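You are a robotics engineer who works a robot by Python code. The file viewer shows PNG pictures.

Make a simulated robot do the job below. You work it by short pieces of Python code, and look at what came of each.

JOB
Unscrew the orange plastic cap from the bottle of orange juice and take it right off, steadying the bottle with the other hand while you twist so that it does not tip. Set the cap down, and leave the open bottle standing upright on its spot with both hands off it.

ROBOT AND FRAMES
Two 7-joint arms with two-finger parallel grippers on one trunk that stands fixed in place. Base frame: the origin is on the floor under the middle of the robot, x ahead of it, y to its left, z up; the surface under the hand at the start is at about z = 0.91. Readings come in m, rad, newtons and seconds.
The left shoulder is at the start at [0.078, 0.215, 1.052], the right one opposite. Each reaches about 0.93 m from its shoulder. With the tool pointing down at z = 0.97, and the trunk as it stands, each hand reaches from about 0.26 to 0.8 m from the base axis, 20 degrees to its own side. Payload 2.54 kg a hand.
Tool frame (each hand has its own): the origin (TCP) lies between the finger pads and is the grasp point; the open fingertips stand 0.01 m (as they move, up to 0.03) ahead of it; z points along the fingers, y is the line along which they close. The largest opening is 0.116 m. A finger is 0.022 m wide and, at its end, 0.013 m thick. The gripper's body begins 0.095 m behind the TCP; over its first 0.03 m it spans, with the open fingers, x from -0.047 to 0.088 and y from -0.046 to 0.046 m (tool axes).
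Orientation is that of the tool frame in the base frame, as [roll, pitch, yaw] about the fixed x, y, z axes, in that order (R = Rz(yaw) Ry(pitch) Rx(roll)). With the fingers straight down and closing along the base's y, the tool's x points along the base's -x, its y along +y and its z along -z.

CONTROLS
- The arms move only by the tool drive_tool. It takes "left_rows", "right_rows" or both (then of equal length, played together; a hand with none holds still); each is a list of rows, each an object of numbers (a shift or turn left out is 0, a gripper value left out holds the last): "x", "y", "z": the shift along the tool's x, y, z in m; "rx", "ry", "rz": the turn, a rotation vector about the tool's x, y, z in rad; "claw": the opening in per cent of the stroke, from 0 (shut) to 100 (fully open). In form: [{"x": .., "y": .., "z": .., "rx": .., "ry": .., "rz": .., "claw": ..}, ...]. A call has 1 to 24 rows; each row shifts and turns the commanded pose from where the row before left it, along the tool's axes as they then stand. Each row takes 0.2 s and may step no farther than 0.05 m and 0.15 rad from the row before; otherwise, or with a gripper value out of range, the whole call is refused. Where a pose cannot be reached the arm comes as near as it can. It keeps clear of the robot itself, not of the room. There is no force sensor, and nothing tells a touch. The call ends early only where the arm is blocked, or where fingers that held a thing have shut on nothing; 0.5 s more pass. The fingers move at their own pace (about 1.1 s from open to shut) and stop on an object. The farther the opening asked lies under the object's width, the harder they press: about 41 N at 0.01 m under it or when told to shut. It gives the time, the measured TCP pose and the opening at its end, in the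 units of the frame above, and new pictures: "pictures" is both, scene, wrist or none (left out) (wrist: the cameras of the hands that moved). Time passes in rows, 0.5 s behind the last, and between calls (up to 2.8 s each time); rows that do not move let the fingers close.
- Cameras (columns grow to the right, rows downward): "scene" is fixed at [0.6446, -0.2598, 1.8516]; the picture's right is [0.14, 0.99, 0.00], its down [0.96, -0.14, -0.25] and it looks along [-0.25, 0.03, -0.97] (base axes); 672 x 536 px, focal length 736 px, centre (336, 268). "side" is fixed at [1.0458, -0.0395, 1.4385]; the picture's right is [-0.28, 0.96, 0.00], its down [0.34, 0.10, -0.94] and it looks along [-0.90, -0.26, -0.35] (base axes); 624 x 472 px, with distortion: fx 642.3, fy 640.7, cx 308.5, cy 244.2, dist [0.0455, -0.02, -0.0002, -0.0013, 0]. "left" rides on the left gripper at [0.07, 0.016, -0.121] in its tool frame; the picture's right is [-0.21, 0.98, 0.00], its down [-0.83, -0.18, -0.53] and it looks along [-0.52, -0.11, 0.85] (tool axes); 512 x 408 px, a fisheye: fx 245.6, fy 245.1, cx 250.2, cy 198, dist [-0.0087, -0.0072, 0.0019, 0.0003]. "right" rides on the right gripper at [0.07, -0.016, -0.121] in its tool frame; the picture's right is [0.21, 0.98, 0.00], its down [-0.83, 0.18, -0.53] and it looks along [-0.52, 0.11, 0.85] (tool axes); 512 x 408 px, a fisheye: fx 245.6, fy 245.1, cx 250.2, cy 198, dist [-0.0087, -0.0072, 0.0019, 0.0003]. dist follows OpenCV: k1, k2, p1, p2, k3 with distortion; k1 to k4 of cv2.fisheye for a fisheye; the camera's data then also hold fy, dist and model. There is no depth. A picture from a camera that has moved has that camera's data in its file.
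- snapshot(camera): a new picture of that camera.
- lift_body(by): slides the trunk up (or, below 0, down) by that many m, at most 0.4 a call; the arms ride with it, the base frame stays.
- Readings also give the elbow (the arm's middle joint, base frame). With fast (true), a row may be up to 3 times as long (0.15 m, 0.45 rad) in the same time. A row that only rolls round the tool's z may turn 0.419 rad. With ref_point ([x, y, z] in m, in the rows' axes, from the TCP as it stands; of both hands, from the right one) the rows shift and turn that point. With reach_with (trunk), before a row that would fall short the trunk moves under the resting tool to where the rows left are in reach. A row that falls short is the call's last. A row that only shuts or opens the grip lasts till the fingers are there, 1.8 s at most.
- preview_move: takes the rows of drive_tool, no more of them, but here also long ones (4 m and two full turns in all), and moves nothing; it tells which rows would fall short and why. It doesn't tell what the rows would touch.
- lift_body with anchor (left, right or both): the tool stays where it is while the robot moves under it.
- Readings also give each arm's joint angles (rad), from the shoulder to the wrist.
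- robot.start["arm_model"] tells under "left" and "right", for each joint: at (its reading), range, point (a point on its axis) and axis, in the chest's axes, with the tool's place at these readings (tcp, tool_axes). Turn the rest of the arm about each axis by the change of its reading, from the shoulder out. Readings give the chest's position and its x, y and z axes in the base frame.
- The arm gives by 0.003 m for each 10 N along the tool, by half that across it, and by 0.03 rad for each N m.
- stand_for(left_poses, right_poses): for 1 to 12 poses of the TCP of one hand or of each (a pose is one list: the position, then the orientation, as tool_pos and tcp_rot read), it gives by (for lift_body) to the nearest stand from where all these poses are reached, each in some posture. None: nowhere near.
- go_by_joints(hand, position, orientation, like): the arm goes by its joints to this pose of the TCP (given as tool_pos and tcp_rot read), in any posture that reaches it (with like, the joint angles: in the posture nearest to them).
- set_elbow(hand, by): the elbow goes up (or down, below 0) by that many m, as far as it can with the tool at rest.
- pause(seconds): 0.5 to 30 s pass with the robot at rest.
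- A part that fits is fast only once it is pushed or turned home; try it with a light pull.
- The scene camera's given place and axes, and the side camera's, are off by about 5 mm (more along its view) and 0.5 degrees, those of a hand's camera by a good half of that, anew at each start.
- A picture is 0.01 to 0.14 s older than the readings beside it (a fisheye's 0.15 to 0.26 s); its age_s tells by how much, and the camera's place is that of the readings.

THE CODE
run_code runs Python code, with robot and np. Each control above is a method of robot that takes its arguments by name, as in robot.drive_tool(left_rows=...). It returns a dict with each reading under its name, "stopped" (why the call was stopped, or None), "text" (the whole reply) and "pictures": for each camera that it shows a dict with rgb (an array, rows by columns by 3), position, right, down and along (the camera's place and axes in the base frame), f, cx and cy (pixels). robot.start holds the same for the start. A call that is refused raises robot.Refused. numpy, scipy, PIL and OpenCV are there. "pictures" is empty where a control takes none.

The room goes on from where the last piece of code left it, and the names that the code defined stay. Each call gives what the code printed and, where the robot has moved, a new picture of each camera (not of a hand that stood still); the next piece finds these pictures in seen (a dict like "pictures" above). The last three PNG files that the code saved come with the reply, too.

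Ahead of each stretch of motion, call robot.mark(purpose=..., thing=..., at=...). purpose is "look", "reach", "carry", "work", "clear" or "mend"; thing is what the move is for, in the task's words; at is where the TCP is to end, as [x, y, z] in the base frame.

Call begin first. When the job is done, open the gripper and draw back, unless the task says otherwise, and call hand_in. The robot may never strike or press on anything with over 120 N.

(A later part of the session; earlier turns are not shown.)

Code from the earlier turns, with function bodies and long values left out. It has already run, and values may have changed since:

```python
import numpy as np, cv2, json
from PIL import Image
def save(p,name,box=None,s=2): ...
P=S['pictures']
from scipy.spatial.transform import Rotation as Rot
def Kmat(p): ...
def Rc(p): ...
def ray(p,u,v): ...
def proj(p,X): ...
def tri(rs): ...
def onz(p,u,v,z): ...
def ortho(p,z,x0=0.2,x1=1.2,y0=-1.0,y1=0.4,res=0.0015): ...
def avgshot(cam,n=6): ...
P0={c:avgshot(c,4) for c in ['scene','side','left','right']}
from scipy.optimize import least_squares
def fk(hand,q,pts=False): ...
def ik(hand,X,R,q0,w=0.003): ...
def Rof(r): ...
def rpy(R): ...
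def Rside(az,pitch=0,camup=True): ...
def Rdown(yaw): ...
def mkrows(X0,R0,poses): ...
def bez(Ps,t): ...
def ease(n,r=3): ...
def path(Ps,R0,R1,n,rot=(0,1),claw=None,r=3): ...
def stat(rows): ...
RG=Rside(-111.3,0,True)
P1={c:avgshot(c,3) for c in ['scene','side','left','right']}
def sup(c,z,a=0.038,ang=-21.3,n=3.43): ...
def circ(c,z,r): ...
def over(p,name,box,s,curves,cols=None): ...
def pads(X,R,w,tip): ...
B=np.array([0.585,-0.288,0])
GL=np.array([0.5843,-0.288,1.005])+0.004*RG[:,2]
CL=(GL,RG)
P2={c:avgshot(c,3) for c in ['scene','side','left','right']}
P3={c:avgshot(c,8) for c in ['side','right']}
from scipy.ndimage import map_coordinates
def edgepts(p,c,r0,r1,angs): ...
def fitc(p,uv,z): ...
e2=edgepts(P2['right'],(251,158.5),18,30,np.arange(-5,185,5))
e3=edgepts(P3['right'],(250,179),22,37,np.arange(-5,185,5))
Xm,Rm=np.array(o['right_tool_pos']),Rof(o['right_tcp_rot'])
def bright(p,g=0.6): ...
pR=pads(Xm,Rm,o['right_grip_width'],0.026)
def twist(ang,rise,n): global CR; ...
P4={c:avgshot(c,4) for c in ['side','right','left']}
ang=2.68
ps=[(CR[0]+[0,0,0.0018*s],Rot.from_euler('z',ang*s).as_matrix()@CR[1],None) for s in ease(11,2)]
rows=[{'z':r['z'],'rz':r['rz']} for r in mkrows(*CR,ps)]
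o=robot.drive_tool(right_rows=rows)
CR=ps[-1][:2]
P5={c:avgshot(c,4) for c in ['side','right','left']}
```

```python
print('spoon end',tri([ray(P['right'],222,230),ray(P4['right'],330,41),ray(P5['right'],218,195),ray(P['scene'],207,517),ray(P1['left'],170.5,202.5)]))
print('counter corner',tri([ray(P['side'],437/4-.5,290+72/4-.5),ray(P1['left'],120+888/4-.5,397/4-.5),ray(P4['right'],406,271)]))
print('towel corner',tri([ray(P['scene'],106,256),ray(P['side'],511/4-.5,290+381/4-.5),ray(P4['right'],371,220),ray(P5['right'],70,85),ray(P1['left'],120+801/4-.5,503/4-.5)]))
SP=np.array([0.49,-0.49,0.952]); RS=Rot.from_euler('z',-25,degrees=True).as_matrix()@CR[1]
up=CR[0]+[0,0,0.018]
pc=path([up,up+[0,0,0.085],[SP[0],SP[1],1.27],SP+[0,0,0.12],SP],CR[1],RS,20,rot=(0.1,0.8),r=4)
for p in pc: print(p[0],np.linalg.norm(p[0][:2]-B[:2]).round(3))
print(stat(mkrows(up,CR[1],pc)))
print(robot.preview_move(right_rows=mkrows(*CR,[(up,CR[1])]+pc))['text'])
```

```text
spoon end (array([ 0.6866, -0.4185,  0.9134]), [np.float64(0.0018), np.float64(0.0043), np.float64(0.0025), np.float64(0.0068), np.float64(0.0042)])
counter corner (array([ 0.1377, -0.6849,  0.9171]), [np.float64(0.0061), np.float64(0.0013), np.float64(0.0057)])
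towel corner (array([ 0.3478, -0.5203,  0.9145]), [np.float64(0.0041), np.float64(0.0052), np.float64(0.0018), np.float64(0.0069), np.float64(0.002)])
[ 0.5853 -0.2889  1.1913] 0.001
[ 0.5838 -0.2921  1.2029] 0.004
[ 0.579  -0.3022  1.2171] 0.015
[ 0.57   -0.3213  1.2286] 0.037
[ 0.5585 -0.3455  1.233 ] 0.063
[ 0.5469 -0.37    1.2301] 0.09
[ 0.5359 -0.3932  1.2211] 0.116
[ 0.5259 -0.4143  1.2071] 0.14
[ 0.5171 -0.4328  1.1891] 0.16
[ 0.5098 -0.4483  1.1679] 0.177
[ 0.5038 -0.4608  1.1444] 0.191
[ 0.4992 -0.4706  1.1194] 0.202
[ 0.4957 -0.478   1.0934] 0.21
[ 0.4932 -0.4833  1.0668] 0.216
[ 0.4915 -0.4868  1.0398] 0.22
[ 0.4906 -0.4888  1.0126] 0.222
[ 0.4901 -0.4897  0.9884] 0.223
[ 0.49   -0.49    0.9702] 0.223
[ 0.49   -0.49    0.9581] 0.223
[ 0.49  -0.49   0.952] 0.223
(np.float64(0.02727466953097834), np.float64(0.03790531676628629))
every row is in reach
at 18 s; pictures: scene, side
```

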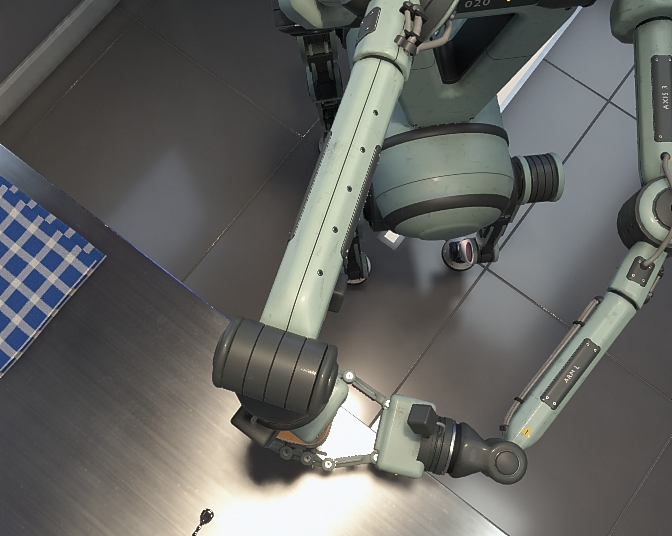

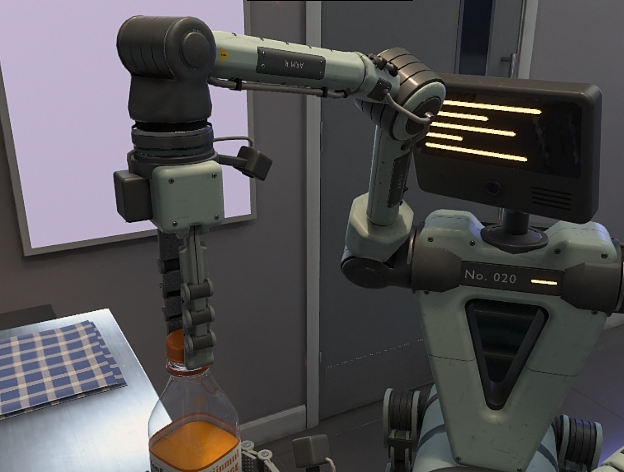

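```python
robot.mark(purpose='carry',thing='orange plastic cap',at=up.tolist())
o=robot.drive_tool(right_rows=[{'z':-d} for d in (0.003,0.005,0.005,0.005)]); CR=(up,CR[1]); print(o['text'],up)
P6={c:avgshot(c,3) for c in ['side','left']}
over(bright(P6['side']),'b.png',(140,295,245,390),9,[])
```

```text
clock: 19.1
left_tool_pos: [0.5823, -0.2921, 1.0043]
left_tcp_rot: [3.108, -1.57, -1.912]
left_grip_width: 0.0722
left_joint angles: [1.515, -0.096, -1.637, 0.726, 0.045, 1.122, -1.66]
left_elbow: [0.4221, 0.1634, 1.0304]
right_tool_pos: [0.5855, -0.288, 1.1858]
right_tcp_rot: [3.14, 0.0, 2.371]
right_grip_width: 0.0402
right_joint angles: [2.562, -0.19, 2.454, 0.958, 0.503, 1.778, -2.793]
right_elbow: [0.2837, -0.1606, 1.3312]
right joints allow a turn about the tool's z of: [5.934, -0.175]
trunk travel left (down, up): [-0.289, 0.0]
chest position: [0.0477, 0.0003, 1.0521]
chest axes: [[1.0, 0.0, -0.0001], [0.0, 1.0, 0.0], [0.0001, 0.0, 1.0]] [ 0.5855 -0.2885  1.1853]
at 19 s; pictures: scene, right, side, b.png
```

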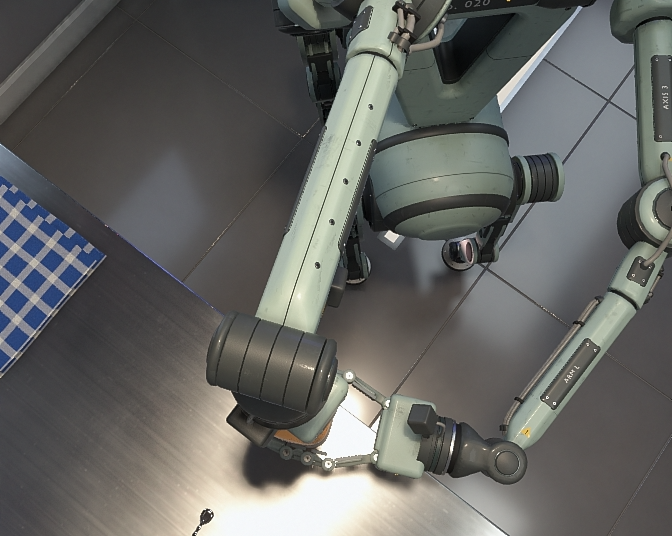

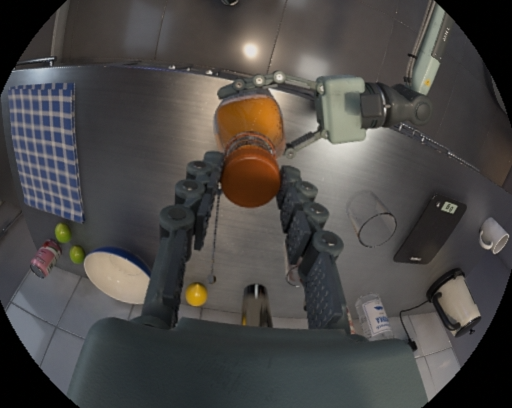

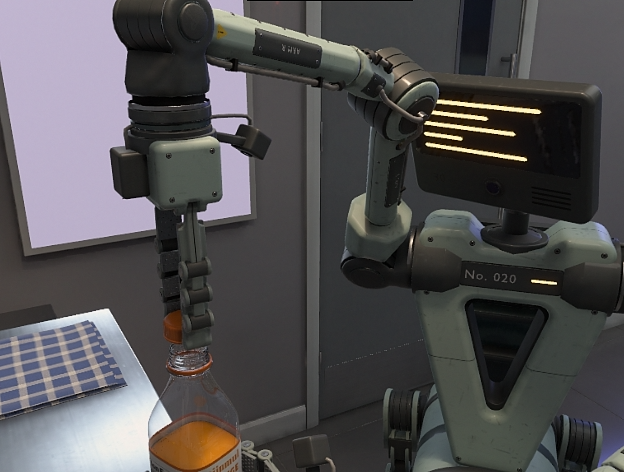

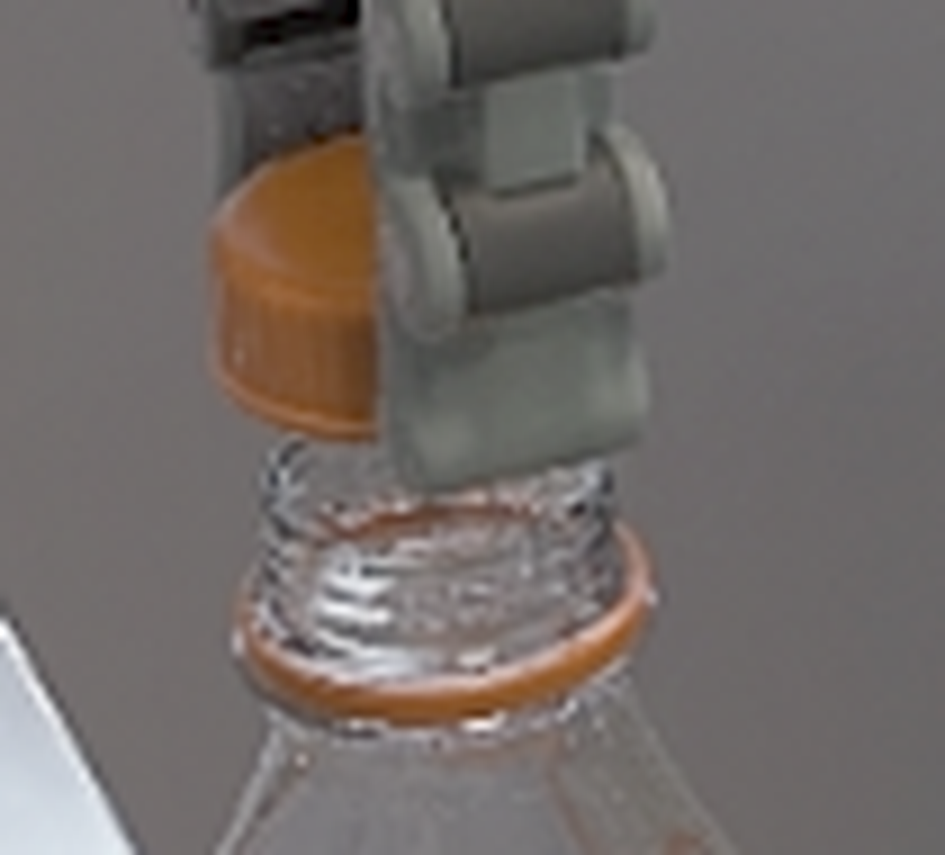

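```python
SP=np.array([0.49,-0.49,0.941])
pc=path([up,up+[0,0,0.05],[SP[0],SP[1],1.24],SP+[0,0,0.12],SP+[0,0,0.003]],CR[1],RS,18,rot=(0.1,0.8),r=4)+[(SP,RS,None)]
rows=mkrows(*CR,pc); t=robot.preview_move(right_rows=rows)['text']; print(t,stat(rows),pc[0][0],pc[1][0],pc[2][0])
assert 'every row' in t
robot.mark(purpose='carry',thing='orange plastic cap',at=SP.tolist())
o=robot.drive_tool(right_rows=rows); CR=(SP,RS); print(o['text'])
P7={c:avgshot(c,4) for c in ['side','left','right','scene']}
over(P7['side'],'a.png',(30,390,140,472),9,[])
over(P7['right'],'b.png',(200,130,300,220),9,[])
over(P7['scene'],'c.png',(80,300,200,420),7,[])
```

```text
every row is in reach (np.float64(0.02911003862216984), np.float64(0.0431537452416182)) [ 0.5849 -0.2898  1.1916] [ 0.5812 -0.2975  1.201 ] [ 0.5736 -0.3136  1.2084]
clock: 23.1
left_tool_pos: [0.5823, -0.2921, 1.0043]
left_tcp_rot: [3.101, -1.569, -1.903]
left_grip_width: 0.0722
left_joint angles: [1.515, -0.096, -1.637, 0.728, 0.045, 1.121, -1.66]
left_elbow: [0.4221, 0.1634, 1.0304]
right_tool_pos: [0.4891, -0.4882, 0.9412]
right_tcp_rot: [-3.14, -0.003, 1.935]
right_grip_width: 0.0402
right_joint angles: [2.457, 0.021, 2.307, 1.593, 0.538, 1.101, -2.915]
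right_elbow: [0.3094, -0.2371, 1.3163]
right joints allow a turn about the tool's z of: [6.283, -0.349]
trunk travel left (down, up): [-0.289, 0.0]
chest position: [0.0477, 0.0003, 1.0521]
chest axes: [[1.0, 0.0, 0.0], [0.0, 1.0, 0.0], [0.0, 0.0, 1.0]]
at 23 s; pictures: scene, right, side, a.png, b.png, c.png
```

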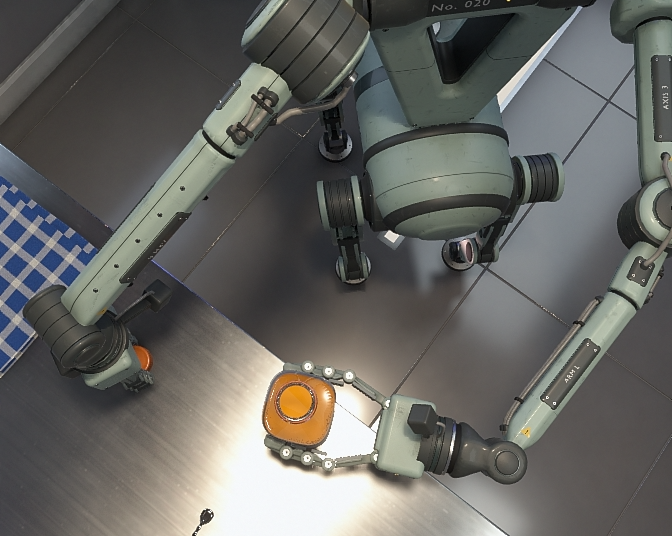

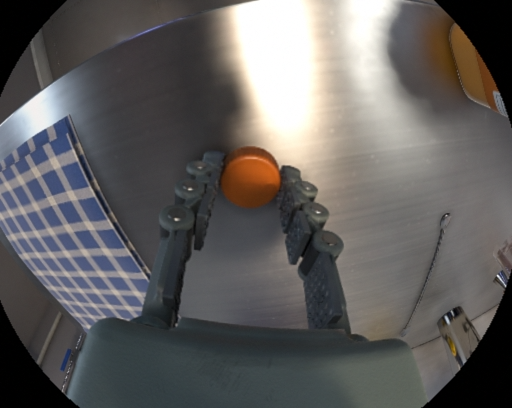

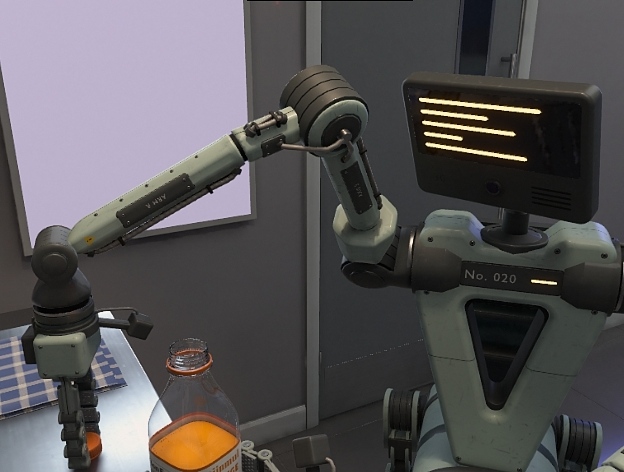

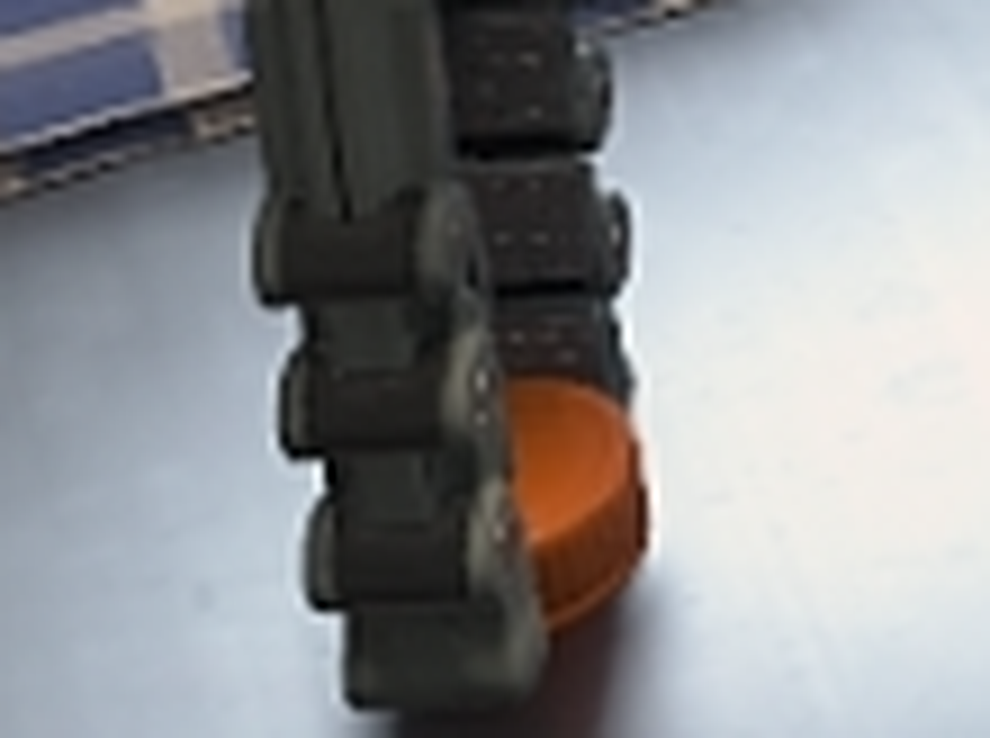

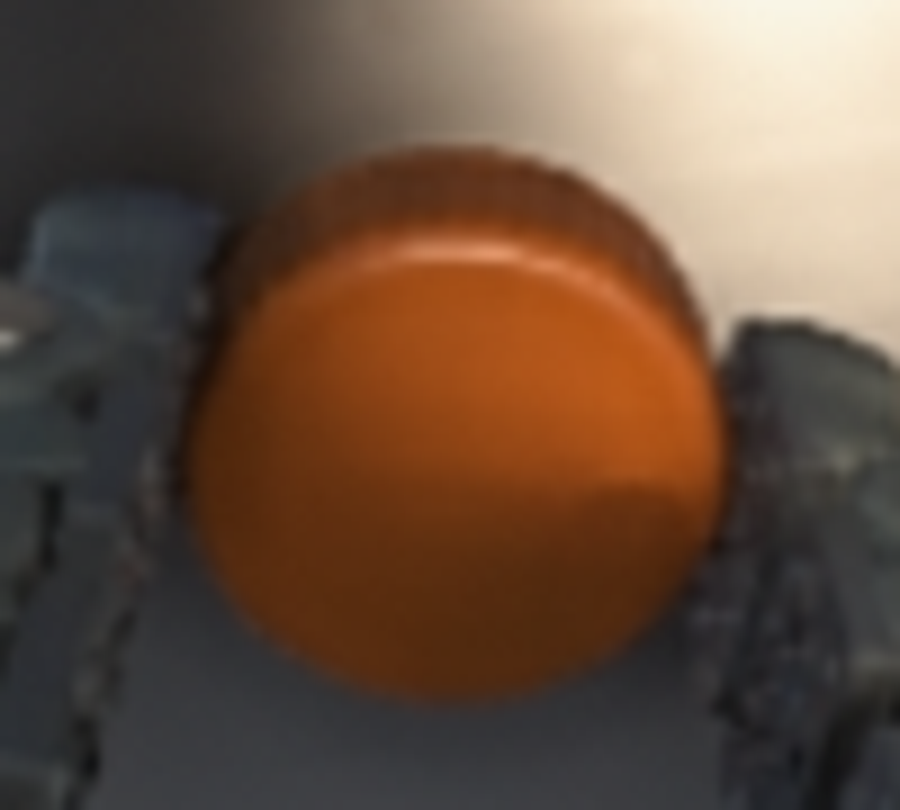

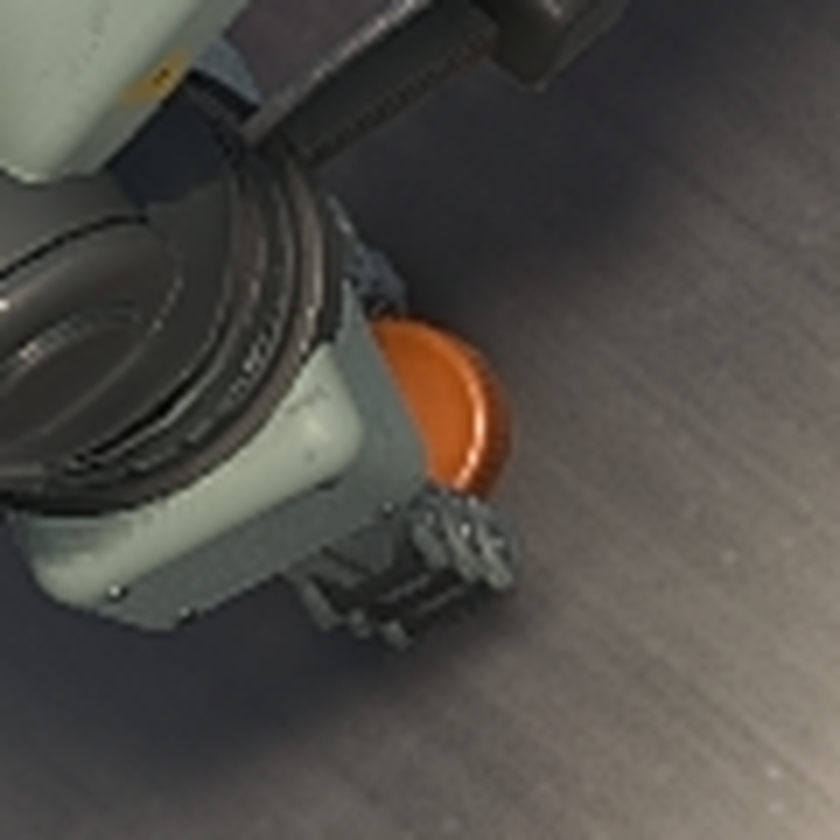

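```python
SP=SP-[0,0,0.005]
robot.mark(purpose='carry',thing='orange plastic cap',at=SP.tolist())
o=robot.drive_tool(right_rows=[{'z':0.003},{'z':0.002}]); CR=(SP,RS); print(o['text'],SP)
P8={c:avgshot(c,4) for c in ['side','right']}
over(P8['side'],'a.png',(30,390,140,472),9,[])
```

```text
clock: 23.7
left_tool_pos: [0.5822, -0.292, 1.0043]
left_tcp_rot: [-2.722, -1.568, -2.367]
left_grip_width: 0.0722
left_joint angles: [1.513, -0.098, -1.637, 0.724, 0.045, 1.124, -1.662]
left_elbow: [0.4232, 0.1626, 1.0324]
right_tool_pos: [0.489, -0.4896, 0.9395]
right_tcp_rot: [-3.14, -0.003, 1.937]
right_grip_width: 0.0402
right_joint angles: [2.456, 0.023, 2.309, 1.597, 0.538, 1.098, -2.918]
right_elbow: [0.3074, -0.238, 1.3136]
right joints allow a turn about the tool's z of: [6.283, -0.349]
trunk travel left (down, up): [-0.289, 0.0]
chest position: [0.0477, 0.0003, 1.0522]
chest axes: [[1.0, 0.0, 0.0005], [0.0, 1.0, -0.0004], [-0.0005, 0.0004, 1.0]] [ 0.49  -0.49   0.936]
at 24 s; pictures: scene, left, side, a.png
```

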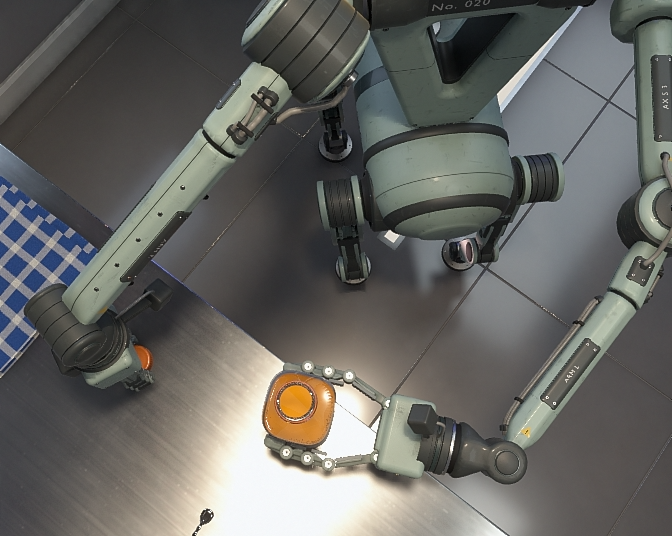

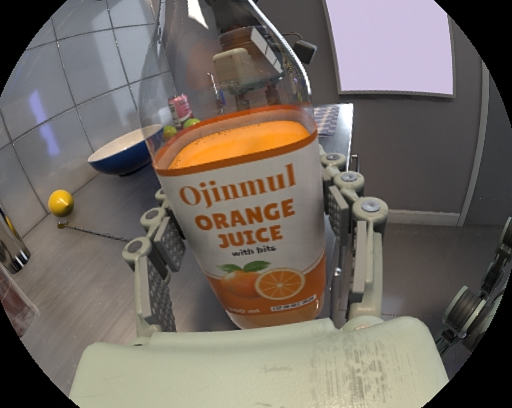

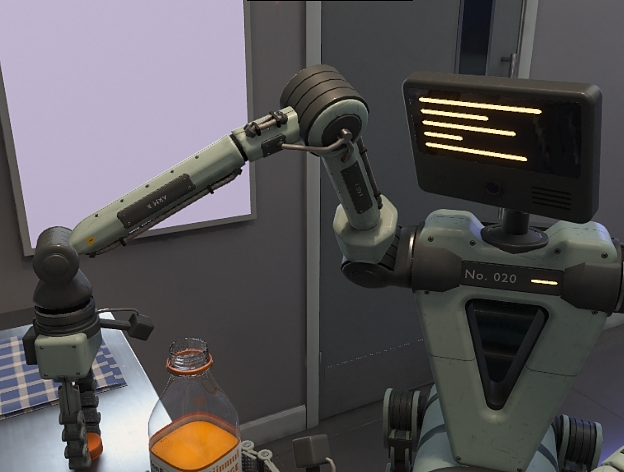

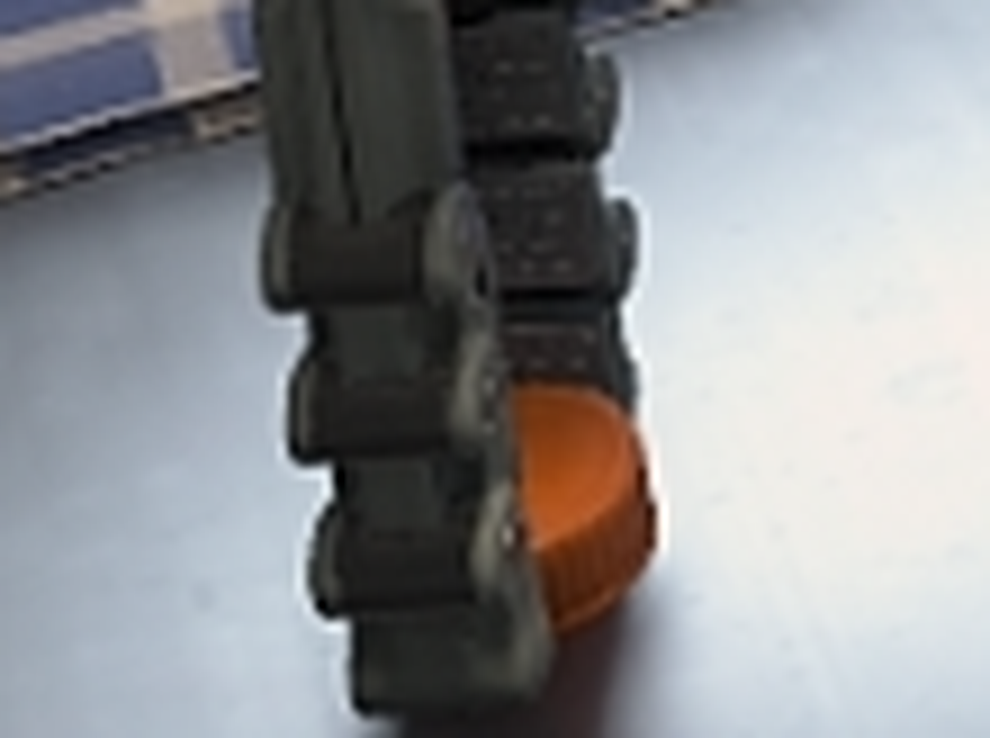

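```python
EL=GL-0.15*RG[:,2]+[0,0,0.03]; ER=SP+[0,0,0.14]; S1=SP+[0,0,0.003]
pl=[(GL,RG,c) for c in (66,82,100)]+path([GL,GL-0.11*RG[:,2],EL],RG,RG,10,r=3)
pr=[(S1,RS,c) for c in (40,55,70)]+path([S1,ER],RS,RS,10,claw=(75,100),r=3)
rl,rr=mkrows(*CL,pl),mkrows(*CR,pr)
for rows in (rl,rr):
    for r in rows:
        for k in list(r):
            if abs(r[k])<1e-9: del r[k]
t=robot.preview_move(left_rows=rl,right_rows=rr)['text']; print(t); assert 'every row' in t
robot.mark(purpose='clear',thing='cap and bottle of orange juice',at=ER.tolist())
o=robot.drive_tool(left_rows=rl,right_rows=rr); print(o['text'])
P9={c:avgshot(c,2) for c in ['side','scene']}
Image.fromarray(np.hstack([P0['scene']['rgb'][340:480,230:370],P9['scene']['rgb'][340:480,230:370]])).resize((1120,560),Image.LANCZOS).save('a.png')
```

```text
every row is in reach
clock: 27.4
left_tool_pos: [0.6377, -0.1511, 1.035]
left_tcp_rot: [0.685, -1.57, 0.515]
left_grip_width: 0.1161
left_joint angles: [1.569, 0.12, -1.632, 0.705, 0.054, 1.36, -1.614]
left_elbow: [0.4275, 0.2359, 1.0495]
right_tool_pos: [0.4891, -0.4898, 1.0755]
right_tcp_rot: [3.14, 0.004, 1.936]
right_grip_width: 0.1155
right_joint angles: [2.585, -0.014, 2.217, 1.381, 0.45, 1.422, -2.847]
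right_elbow: [0.2717, -0.2281, 1.3424]
left joints allow a turn about the tool's z of: [1.571, -4.887]
right joints allow a turn about the tool's z of: [6.283, -0.349]
trunk travel left (down, up): [-0.289, 0.0]
chest position: [0.0477, -0.0005, 1.0498]
chest axes: [[1.0, 0.0, 0.0], [0.0, 1.0, 0.0001], [0.0, -0.0001, 1.0]]
at 27 s; pictures: scene, right, left, side, a.png
```

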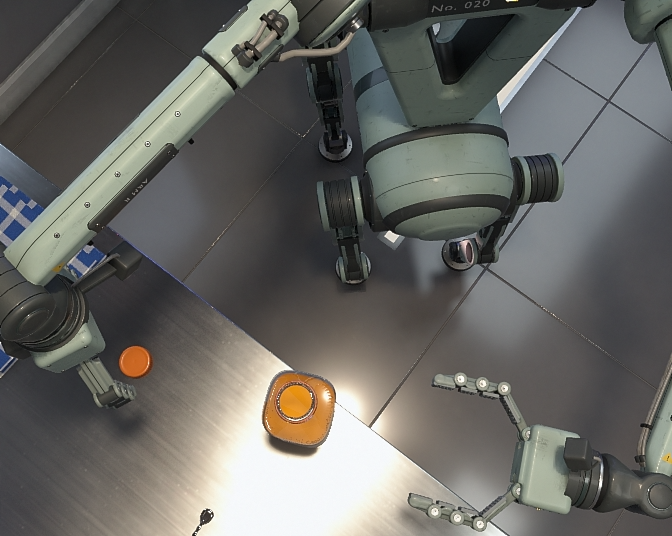

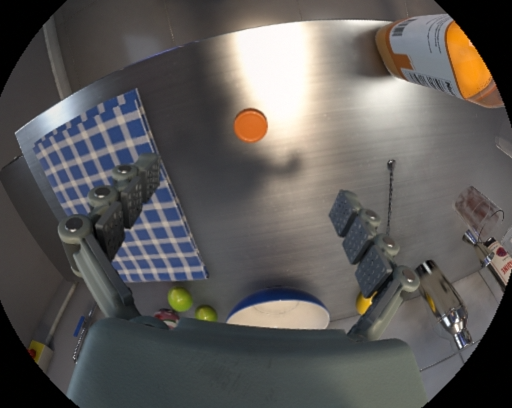

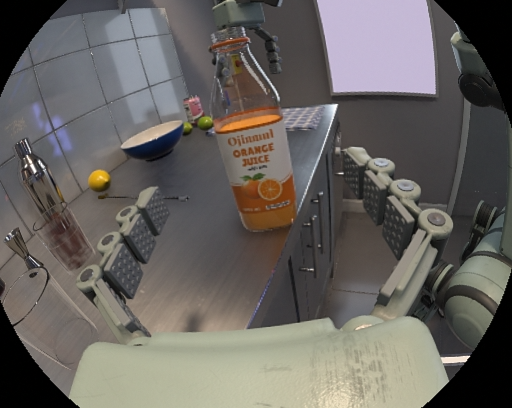

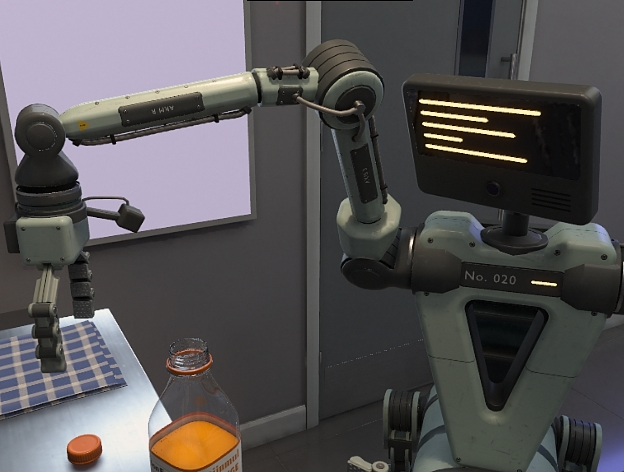

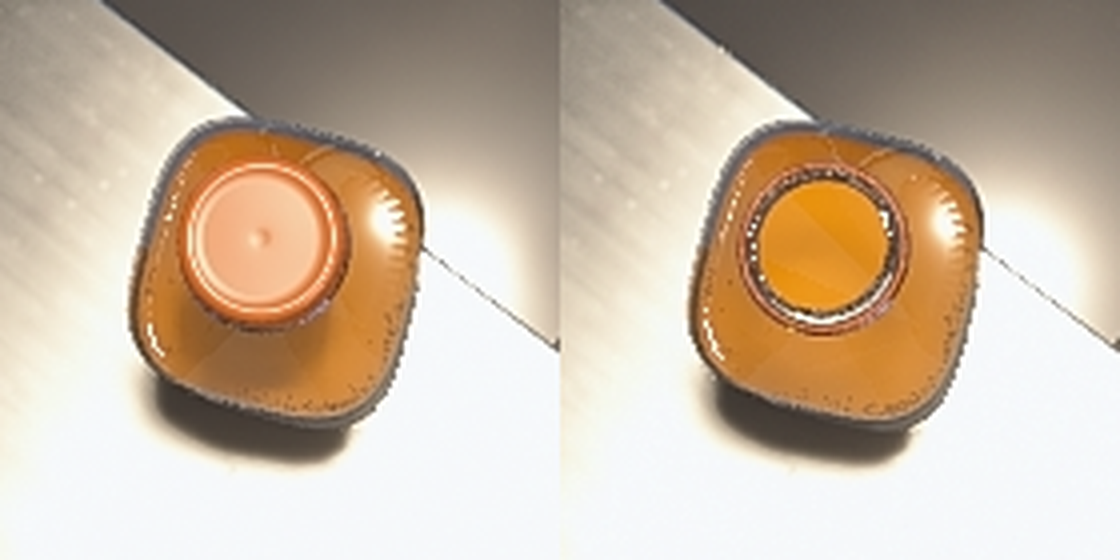

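Request:
hand_in()

```text
Handed in.
```

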